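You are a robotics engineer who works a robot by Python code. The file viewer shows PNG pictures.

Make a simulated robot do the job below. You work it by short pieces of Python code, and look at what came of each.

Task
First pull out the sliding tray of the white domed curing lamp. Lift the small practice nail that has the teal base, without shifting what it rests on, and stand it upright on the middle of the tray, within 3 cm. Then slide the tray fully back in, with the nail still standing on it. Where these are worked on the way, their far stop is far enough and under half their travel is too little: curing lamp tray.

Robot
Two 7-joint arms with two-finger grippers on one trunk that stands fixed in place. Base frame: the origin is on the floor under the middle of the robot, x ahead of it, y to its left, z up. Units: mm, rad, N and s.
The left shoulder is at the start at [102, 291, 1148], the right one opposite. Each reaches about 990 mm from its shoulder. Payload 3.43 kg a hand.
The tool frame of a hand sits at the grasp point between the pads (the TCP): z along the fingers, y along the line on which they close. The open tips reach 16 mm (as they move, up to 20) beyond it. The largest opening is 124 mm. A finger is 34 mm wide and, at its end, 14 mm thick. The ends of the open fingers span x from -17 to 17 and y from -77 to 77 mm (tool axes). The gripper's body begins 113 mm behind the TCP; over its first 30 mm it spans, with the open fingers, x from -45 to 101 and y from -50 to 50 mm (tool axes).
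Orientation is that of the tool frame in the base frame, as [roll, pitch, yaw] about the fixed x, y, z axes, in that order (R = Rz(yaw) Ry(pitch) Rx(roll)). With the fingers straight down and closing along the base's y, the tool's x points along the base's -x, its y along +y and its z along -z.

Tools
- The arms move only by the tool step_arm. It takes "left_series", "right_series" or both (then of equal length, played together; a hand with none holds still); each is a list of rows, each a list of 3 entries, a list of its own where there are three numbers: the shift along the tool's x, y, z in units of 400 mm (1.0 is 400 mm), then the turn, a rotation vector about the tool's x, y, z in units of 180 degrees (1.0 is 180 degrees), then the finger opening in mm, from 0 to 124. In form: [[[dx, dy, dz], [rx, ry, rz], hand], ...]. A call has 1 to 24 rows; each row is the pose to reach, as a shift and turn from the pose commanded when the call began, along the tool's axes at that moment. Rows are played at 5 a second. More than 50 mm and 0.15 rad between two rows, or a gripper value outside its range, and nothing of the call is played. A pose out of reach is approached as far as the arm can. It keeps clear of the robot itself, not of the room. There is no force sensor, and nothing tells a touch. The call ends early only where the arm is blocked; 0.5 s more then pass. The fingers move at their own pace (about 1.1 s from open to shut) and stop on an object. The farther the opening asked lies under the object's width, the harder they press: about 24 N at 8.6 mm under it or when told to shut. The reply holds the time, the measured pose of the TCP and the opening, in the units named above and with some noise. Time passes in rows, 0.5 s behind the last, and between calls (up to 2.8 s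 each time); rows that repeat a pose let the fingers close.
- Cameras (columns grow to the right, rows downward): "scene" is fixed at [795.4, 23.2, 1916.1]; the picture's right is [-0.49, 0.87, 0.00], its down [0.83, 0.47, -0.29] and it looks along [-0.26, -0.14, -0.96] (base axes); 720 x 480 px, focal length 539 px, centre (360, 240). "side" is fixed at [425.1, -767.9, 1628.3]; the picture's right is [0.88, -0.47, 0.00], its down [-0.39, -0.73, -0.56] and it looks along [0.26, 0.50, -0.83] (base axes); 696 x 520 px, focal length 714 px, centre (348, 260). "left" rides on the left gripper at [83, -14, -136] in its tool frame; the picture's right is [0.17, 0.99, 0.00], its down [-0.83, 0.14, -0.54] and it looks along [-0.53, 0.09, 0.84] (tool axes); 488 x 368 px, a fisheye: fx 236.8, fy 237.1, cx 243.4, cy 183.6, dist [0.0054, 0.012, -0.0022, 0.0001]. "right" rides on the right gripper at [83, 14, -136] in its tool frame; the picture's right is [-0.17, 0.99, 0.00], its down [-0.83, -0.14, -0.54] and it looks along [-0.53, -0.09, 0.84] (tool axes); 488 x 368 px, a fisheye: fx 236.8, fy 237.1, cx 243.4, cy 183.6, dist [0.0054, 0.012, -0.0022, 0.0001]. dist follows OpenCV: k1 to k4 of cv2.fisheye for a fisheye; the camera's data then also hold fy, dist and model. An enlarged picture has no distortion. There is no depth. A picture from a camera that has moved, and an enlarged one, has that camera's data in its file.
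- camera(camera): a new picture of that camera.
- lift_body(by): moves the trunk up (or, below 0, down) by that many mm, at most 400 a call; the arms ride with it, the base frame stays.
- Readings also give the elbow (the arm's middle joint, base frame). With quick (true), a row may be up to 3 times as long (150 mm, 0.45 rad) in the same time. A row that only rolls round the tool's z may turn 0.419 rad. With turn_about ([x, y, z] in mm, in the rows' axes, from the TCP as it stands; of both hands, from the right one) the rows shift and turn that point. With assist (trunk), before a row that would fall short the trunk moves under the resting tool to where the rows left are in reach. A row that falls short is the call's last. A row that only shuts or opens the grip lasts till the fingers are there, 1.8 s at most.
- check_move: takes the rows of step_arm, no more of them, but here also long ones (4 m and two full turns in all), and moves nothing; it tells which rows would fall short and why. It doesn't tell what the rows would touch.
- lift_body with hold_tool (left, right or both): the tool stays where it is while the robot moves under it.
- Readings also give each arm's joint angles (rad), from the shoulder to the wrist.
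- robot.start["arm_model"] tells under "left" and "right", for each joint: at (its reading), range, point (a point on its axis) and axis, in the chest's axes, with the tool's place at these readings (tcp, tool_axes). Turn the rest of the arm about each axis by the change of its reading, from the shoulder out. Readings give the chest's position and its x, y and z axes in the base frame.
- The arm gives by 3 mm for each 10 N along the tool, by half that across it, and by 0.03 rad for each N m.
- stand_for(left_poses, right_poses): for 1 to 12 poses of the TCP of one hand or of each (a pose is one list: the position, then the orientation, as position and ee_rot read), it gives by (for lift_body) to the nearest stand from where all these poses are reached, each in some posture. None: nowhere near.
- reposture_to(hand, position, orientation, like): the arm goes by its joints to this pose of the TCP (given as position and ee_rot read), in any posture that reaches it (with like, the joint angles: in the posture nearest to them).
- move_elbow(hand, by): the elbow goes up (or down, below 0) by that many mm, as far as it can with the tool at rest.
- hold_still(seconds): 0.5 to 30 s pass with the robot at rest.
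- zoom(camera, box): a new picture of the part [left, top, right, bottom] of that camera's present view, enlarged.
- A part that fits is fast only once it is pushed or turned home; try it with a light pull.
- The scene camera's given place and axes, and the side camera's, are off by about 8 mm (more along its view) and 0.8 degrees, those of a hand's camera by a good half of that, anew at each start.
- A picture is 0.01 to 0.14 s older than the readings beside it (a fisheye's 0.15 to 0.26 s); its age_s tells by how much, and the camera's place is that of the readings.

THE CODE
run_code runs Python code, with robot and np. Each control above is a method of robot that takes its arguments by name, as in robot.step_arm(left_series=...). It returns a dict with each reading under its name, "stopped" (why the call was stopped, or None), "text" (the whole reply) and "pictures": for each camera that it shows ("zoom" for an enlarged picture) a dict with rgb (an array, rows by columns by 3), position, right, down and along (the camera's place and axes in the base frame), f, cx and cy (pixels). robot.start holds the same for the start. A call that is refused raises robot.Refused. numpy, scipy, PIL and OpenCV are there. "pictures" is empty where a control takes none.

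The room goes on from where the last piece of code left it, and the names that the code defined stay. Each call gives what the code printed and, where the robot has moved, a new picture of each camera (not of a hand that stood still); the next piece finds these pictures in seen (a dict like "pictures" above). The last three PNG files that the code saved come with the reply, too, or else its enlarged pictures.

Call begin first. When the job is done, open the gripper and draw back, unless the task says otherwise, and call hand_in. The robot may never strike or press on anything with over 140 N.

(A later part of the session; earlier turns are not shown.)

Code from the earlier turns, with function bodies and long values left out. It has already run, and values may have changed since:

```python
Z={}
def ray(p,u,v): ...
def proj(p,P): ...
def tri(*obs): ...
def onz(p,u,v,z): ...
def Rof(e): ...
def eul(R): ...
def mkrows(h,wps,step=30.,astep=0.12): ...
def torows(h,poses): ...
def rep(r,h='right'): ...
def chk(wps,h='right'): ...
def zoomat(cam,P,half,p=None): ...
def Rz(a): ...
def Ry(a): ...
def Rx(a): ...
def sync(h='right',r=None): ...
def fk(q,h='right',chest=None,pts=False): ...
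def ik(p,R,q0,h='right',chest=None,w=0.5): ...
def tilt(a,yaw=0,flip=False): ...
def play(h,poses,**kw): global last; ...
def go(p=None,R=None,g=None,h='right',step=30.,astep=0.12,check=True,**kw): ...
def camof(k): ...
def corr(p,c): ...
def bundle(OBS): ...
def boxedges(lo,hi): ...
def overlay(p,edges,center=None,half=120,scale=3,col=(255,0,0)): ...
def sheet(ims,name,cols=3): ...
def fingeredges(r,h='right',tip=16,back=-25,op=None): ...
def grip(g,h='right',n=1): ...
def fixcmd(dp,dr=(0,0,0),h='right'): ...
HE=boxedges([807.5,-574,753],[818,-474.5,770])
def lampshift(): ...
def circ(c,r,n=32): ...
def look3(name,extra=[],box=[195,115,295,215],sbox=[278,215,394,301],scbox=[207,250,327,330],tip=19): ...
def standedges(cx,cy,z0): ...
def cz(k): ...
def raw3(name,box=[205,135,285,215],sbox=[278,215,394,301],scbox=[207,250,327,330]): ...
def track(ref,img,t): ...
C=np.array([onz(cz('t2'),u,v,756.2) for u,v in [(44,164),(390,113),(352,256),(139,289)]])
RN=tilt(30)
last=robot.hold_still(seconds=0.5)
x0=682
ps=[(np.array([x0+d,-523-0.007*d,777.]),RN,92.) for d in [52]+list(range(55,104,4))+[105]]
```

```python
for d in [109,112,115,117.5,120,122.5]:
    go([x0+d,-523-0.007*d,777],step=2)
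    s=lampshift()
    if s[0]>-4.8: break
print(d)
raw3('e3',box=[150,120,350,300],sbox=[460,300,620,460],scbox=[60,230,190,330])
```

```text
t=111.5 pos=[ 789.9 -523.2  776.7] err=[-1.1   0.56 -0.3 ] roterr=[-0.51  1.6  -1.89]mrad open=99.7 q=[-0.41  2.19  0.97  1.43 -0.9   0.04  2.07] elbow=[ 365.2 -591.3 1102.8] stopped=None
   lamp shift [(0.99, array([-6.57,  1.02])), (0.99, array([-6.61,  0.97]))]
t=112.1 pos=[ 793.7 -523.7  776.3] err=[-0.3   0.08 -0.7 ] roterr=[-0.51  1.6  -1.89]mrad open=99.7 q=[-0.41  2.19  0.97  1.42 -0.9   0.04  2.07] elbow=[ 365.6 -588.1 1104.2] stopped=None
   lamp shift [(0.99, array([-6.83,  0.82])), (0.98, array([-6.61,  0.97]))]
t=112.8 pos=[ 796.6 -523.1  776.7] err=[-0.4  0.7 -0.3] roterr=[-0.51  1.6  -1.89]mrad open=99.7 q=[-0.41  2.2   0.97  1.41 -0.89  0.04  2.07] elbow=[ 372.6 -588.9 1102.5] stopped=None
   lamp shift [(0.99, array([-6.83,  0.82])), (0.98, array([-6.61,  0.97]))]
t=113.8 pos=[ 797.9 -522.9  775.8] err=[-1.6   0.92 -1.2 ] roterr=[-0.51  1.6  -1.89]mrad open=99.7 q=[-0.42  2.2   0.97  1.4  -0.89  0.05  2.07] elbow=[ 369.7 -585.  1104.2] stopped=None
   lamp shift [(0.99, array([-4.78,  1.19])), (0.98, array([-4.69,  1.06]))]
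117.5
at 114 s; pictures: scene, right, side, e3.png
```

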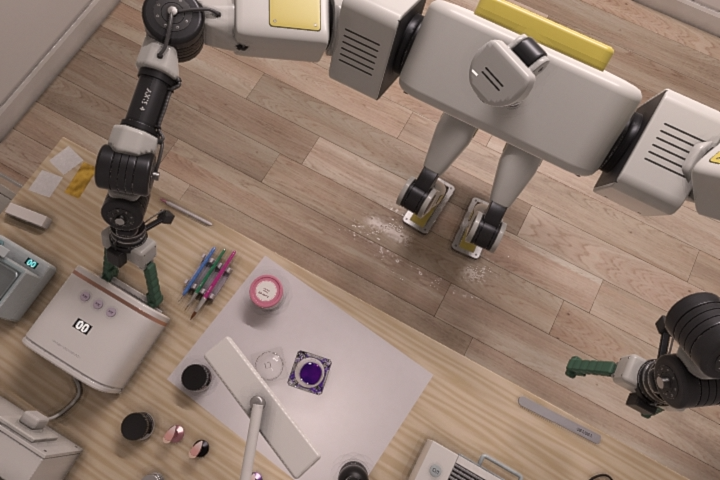

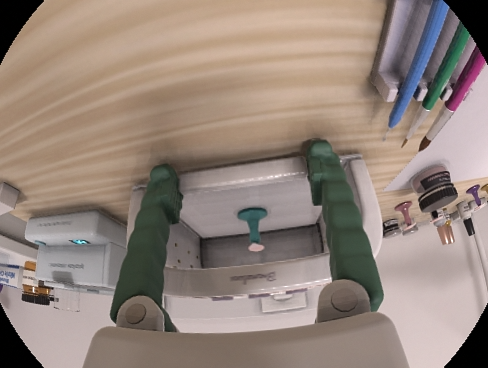

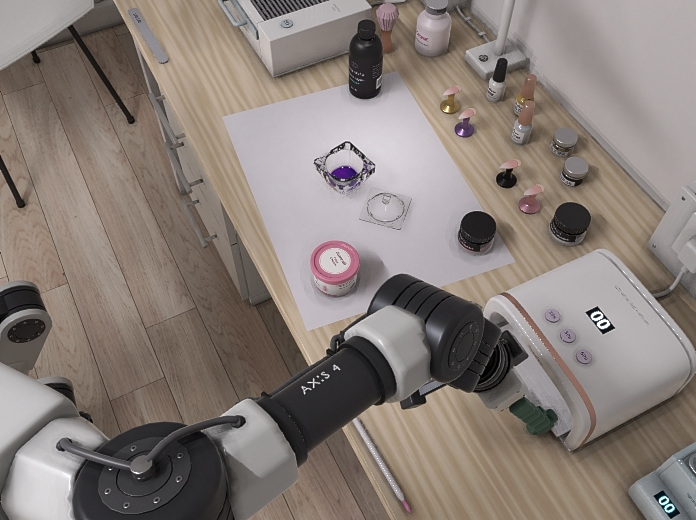

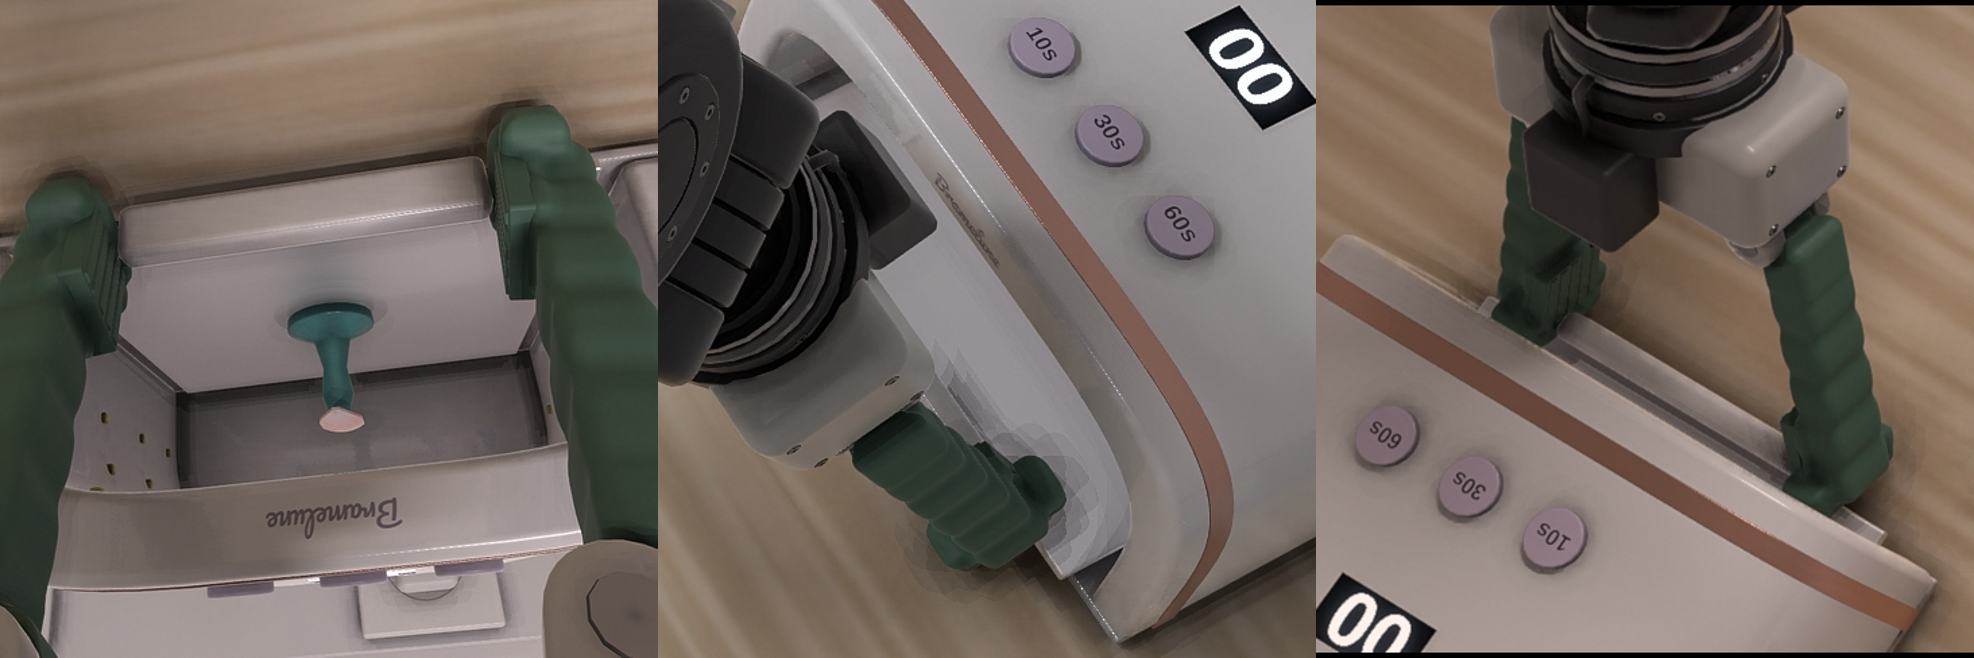

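```python
go([x0+120.5,-524,777],step=1.5)
lampshift()
for g in [99,106,118]: grip(g)
go([785,-524,785],step=6)
go([730,-524,812],step=20)
last=robot.hold_still(seconds=1.0);rep(last)
lampshift()
Z['t3']=zoomat('right',[840,-524,775],95)
Z['side_t3']=robot.zoom(camera='side',box=[460,270,696,460])['pictures']['zoom']
Z['scene_t3']=robot.zoom(camera='scene',box=[0,250,210,390])['pictures']['zoom']
```

```text
t=114.7 pos=[ 801.  -523.2  777. ] err=[-1.5  0.8  0. ] roterr=[-0.51  1.6  -0.89]mrad open=99.7 q=[-0.42  2.21  0.97  1.38 -0.89  0.06  2.06] elbow=[ 373.7 -583.3 1103.4] stopped=None
   lamp shift [(0.99, array([-1.58,  0.82])), (0.99, array([-1.5 ,  0.77]))]
t=115.6 pos=[ 803.1 -523.4  778.3] err=[0.6 0.6 1.3] roterr=[-0.35  0.6   1.39]mrad open=99.7 q=[-0.42  2.21  0.97  1.38 -0.89  0.06  2.06] elbow=[ 368.3 -584.9 1101.1] stopped=None
t=116.2 pos=[ 803.1 -523.4  778.2] err=[0.6 0.6 1.2] roterr=[-0.35  0.6   1.39]mrad open=105.7 q=[-0.42  2.21  0.97  1.38 -0.89  0.06  2.06] elbow=[ 368.3 -584.9 1101.1] stopped=None
t=116.8 pos=[ 803.1 -523.4  778.2] err=[0.6 0.6 1.2] roterr=[-0.35  0.6   1.39]mrad open=117.6 q=[-0.42  2.21  0.97  1.38 -0.89  0.06  2.06] elbow=[ 368.3 -584.9 1101.1] stopped=None
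t=118.0 pos=[ 785.1 -523.5  784.3] err=[ 0.1  0.5 -0.7] roterr=[-0.51 -1.4   1.3 ]mrad open=117.6 q=[-0.38  2.17  0.97  1.46 -0.91  0.03  2.08] elbow=[ 360.1 -594.2 1107. ] stopped=None
t=119.3 pos=[ 730.1 -524.2  812.7] err=[ 0.1 -0.2  0.7] roterr=[-0.51 -1.4  -0.89]mrad open=117.6 q=[-0.28  2.03  1.01  1.66 -1.04 -0.03  2.11] elbow=[ 310.2 -625.7 1107.1] stopped=None
t=120.3 pos=[ 729.9 -522.9  813.1] err=[-0.1  1.1  1.1] roterr=[-0.35 -0.4  -0.61]mrad open=117.6 q=[-0.28  2.03  1.01  1.66 -1.04 -0.03  2.11] elbow=[ 310.9 -623.7 1108.8] stopped=None
   lamp shift [(0.98, array([-1.58,  0.82])), (0.99, array([-1.5 ,  0.77]))]
at 120 s; pictures: scene, right, side, 378_zoom.png, 379_zoom.png, 380_zoom.png
```

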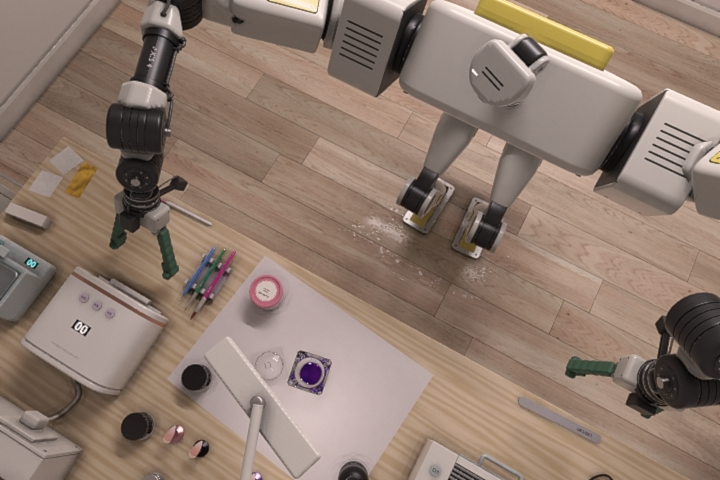

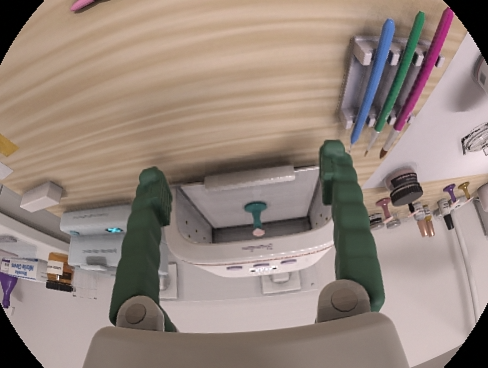

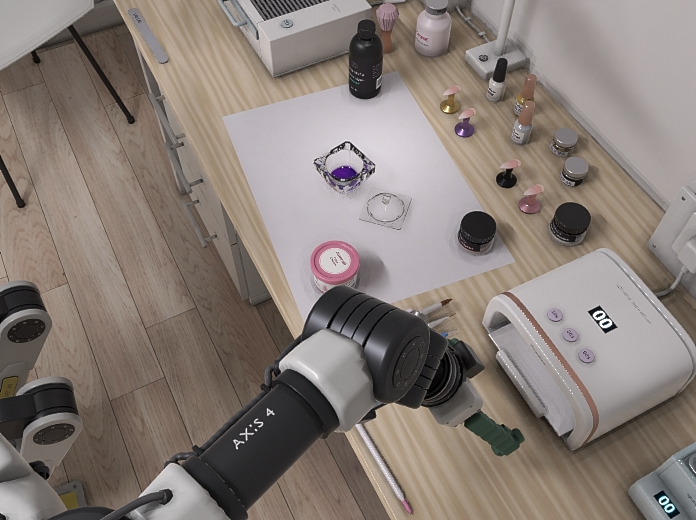

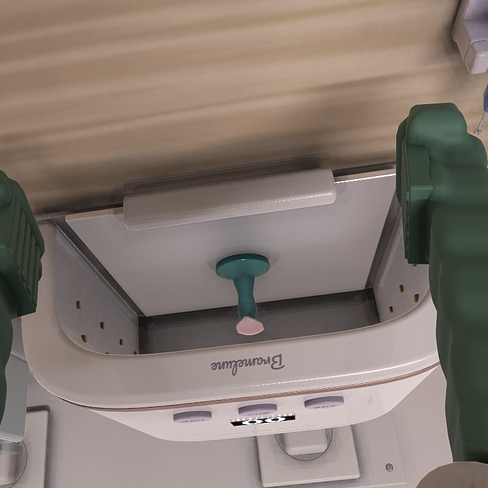

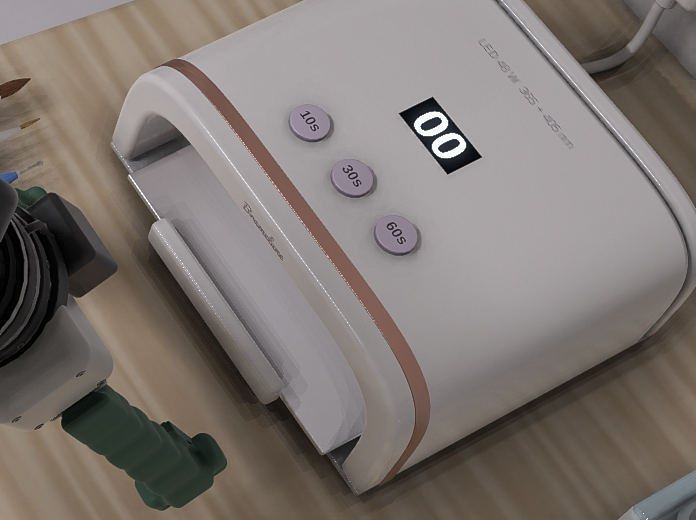

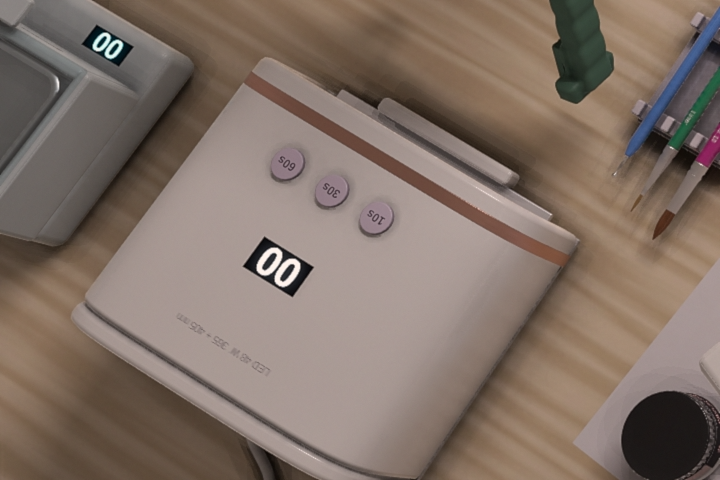

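```python
print('stand',onz(cz('t3'),243,266,759),'front corners',onz(cz('t3'),65,216,756.2),onz(cz('t3'),396,172,756.2))
a=Z['side_lamp']['rgb'];b=Z['side_t3']['rgb']
print('tray corner shift px',track(a,b,(310,435,340,465)),'body corner',track(a,b,(350,470,385,505)))
go([650,-524,870],g=124,step=25)
last=robot.hold_still(seconds=2.0);rep(last)
Z['t4']=zoomat('right',[850,-524,775],70)
j=robot.zoom(camera='scene',box=[210,250,330,330])['pictures']['zoom']['rgb']
print('jar shift px',track(Z['scene_nail']['rgb'],j,(300,305,400,360)),track(Z['scene_nail']['rgb'],j,(400,190,450,300)))
```

```text
stand [ 906.29 -523.67  759.  ] front corners [ 816.68 -604.33  756.2 ] [ 819.88 -440.75  756.2 ]
tray corner shift px (array([-5.06, -0.66], dtype=float32), 0.94) body corner (array([-4.99, -0.49], dtype=float32), 0.92)
t=121.5 pos=[ 650.2 -522.6  871.8] err=[0.2 1.4 1.8] roterr=[-0.51 -2.4  -0.89]mrad open=123.9 q=[-0.05  1.87  1.03  1.9  -1.27 -0.02  2.18] elbow=[ 244.4 -650.6 1104.2] stopped=None
t=123.5 pos=[ 649.9 -522.4  871.5] err=[-0.1  1.6  1.5] roterr=[ 0.51 -0.4   0.7 ]mrad open=123.9 q=[-0.05  1.88  1.03  1.9  -1.27 -0.02  2.19] elbow=[ 244.8 -648.7 1105.7] stopped=None
jar shift px (array([-0.31, -0.05], dtype=float32), 0.92) (array([ 0.04, -0.08], dtype=float32), 0.99)
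at 123 s; pictures: scene, right, side, 386_zoom.png, 387_zoom.png
```

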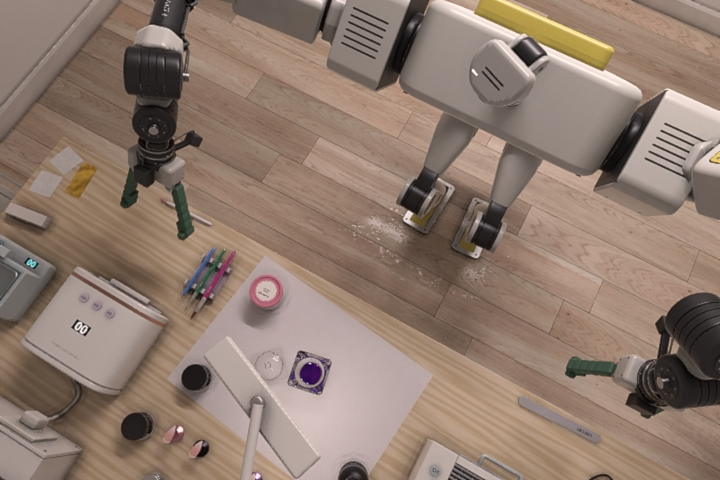

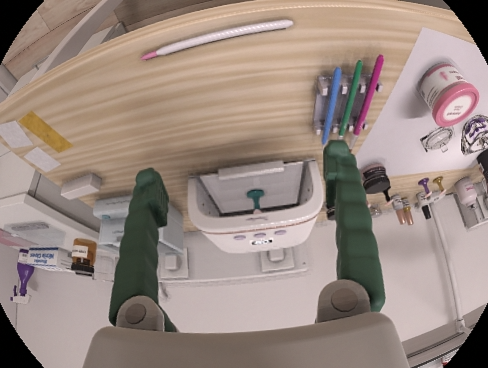

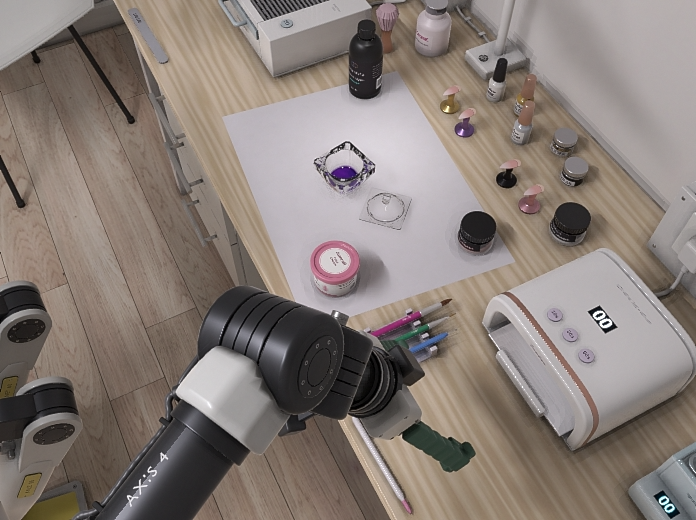

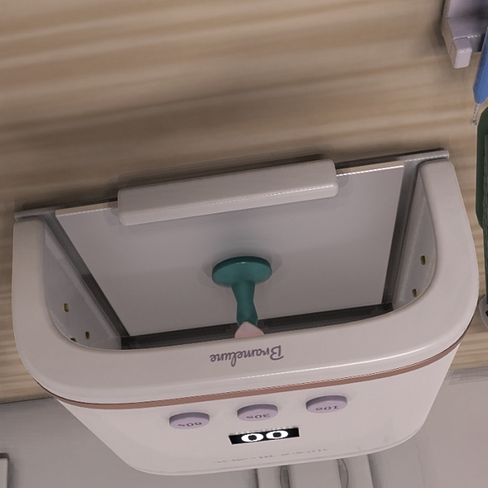

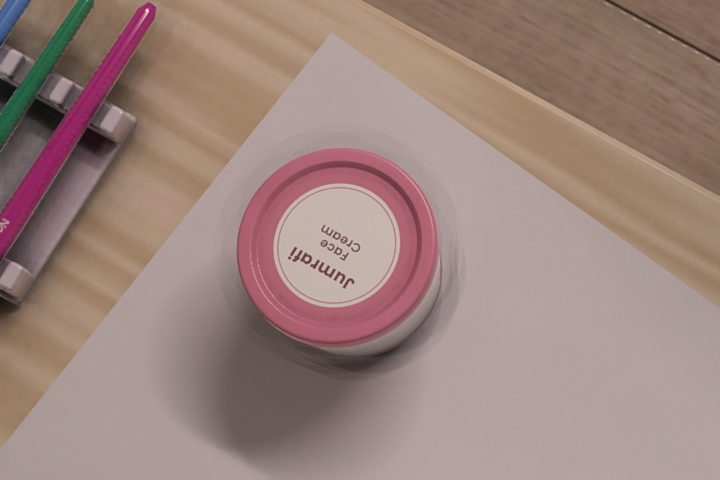

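Request:
hand_in()

```text
Handed in.
```

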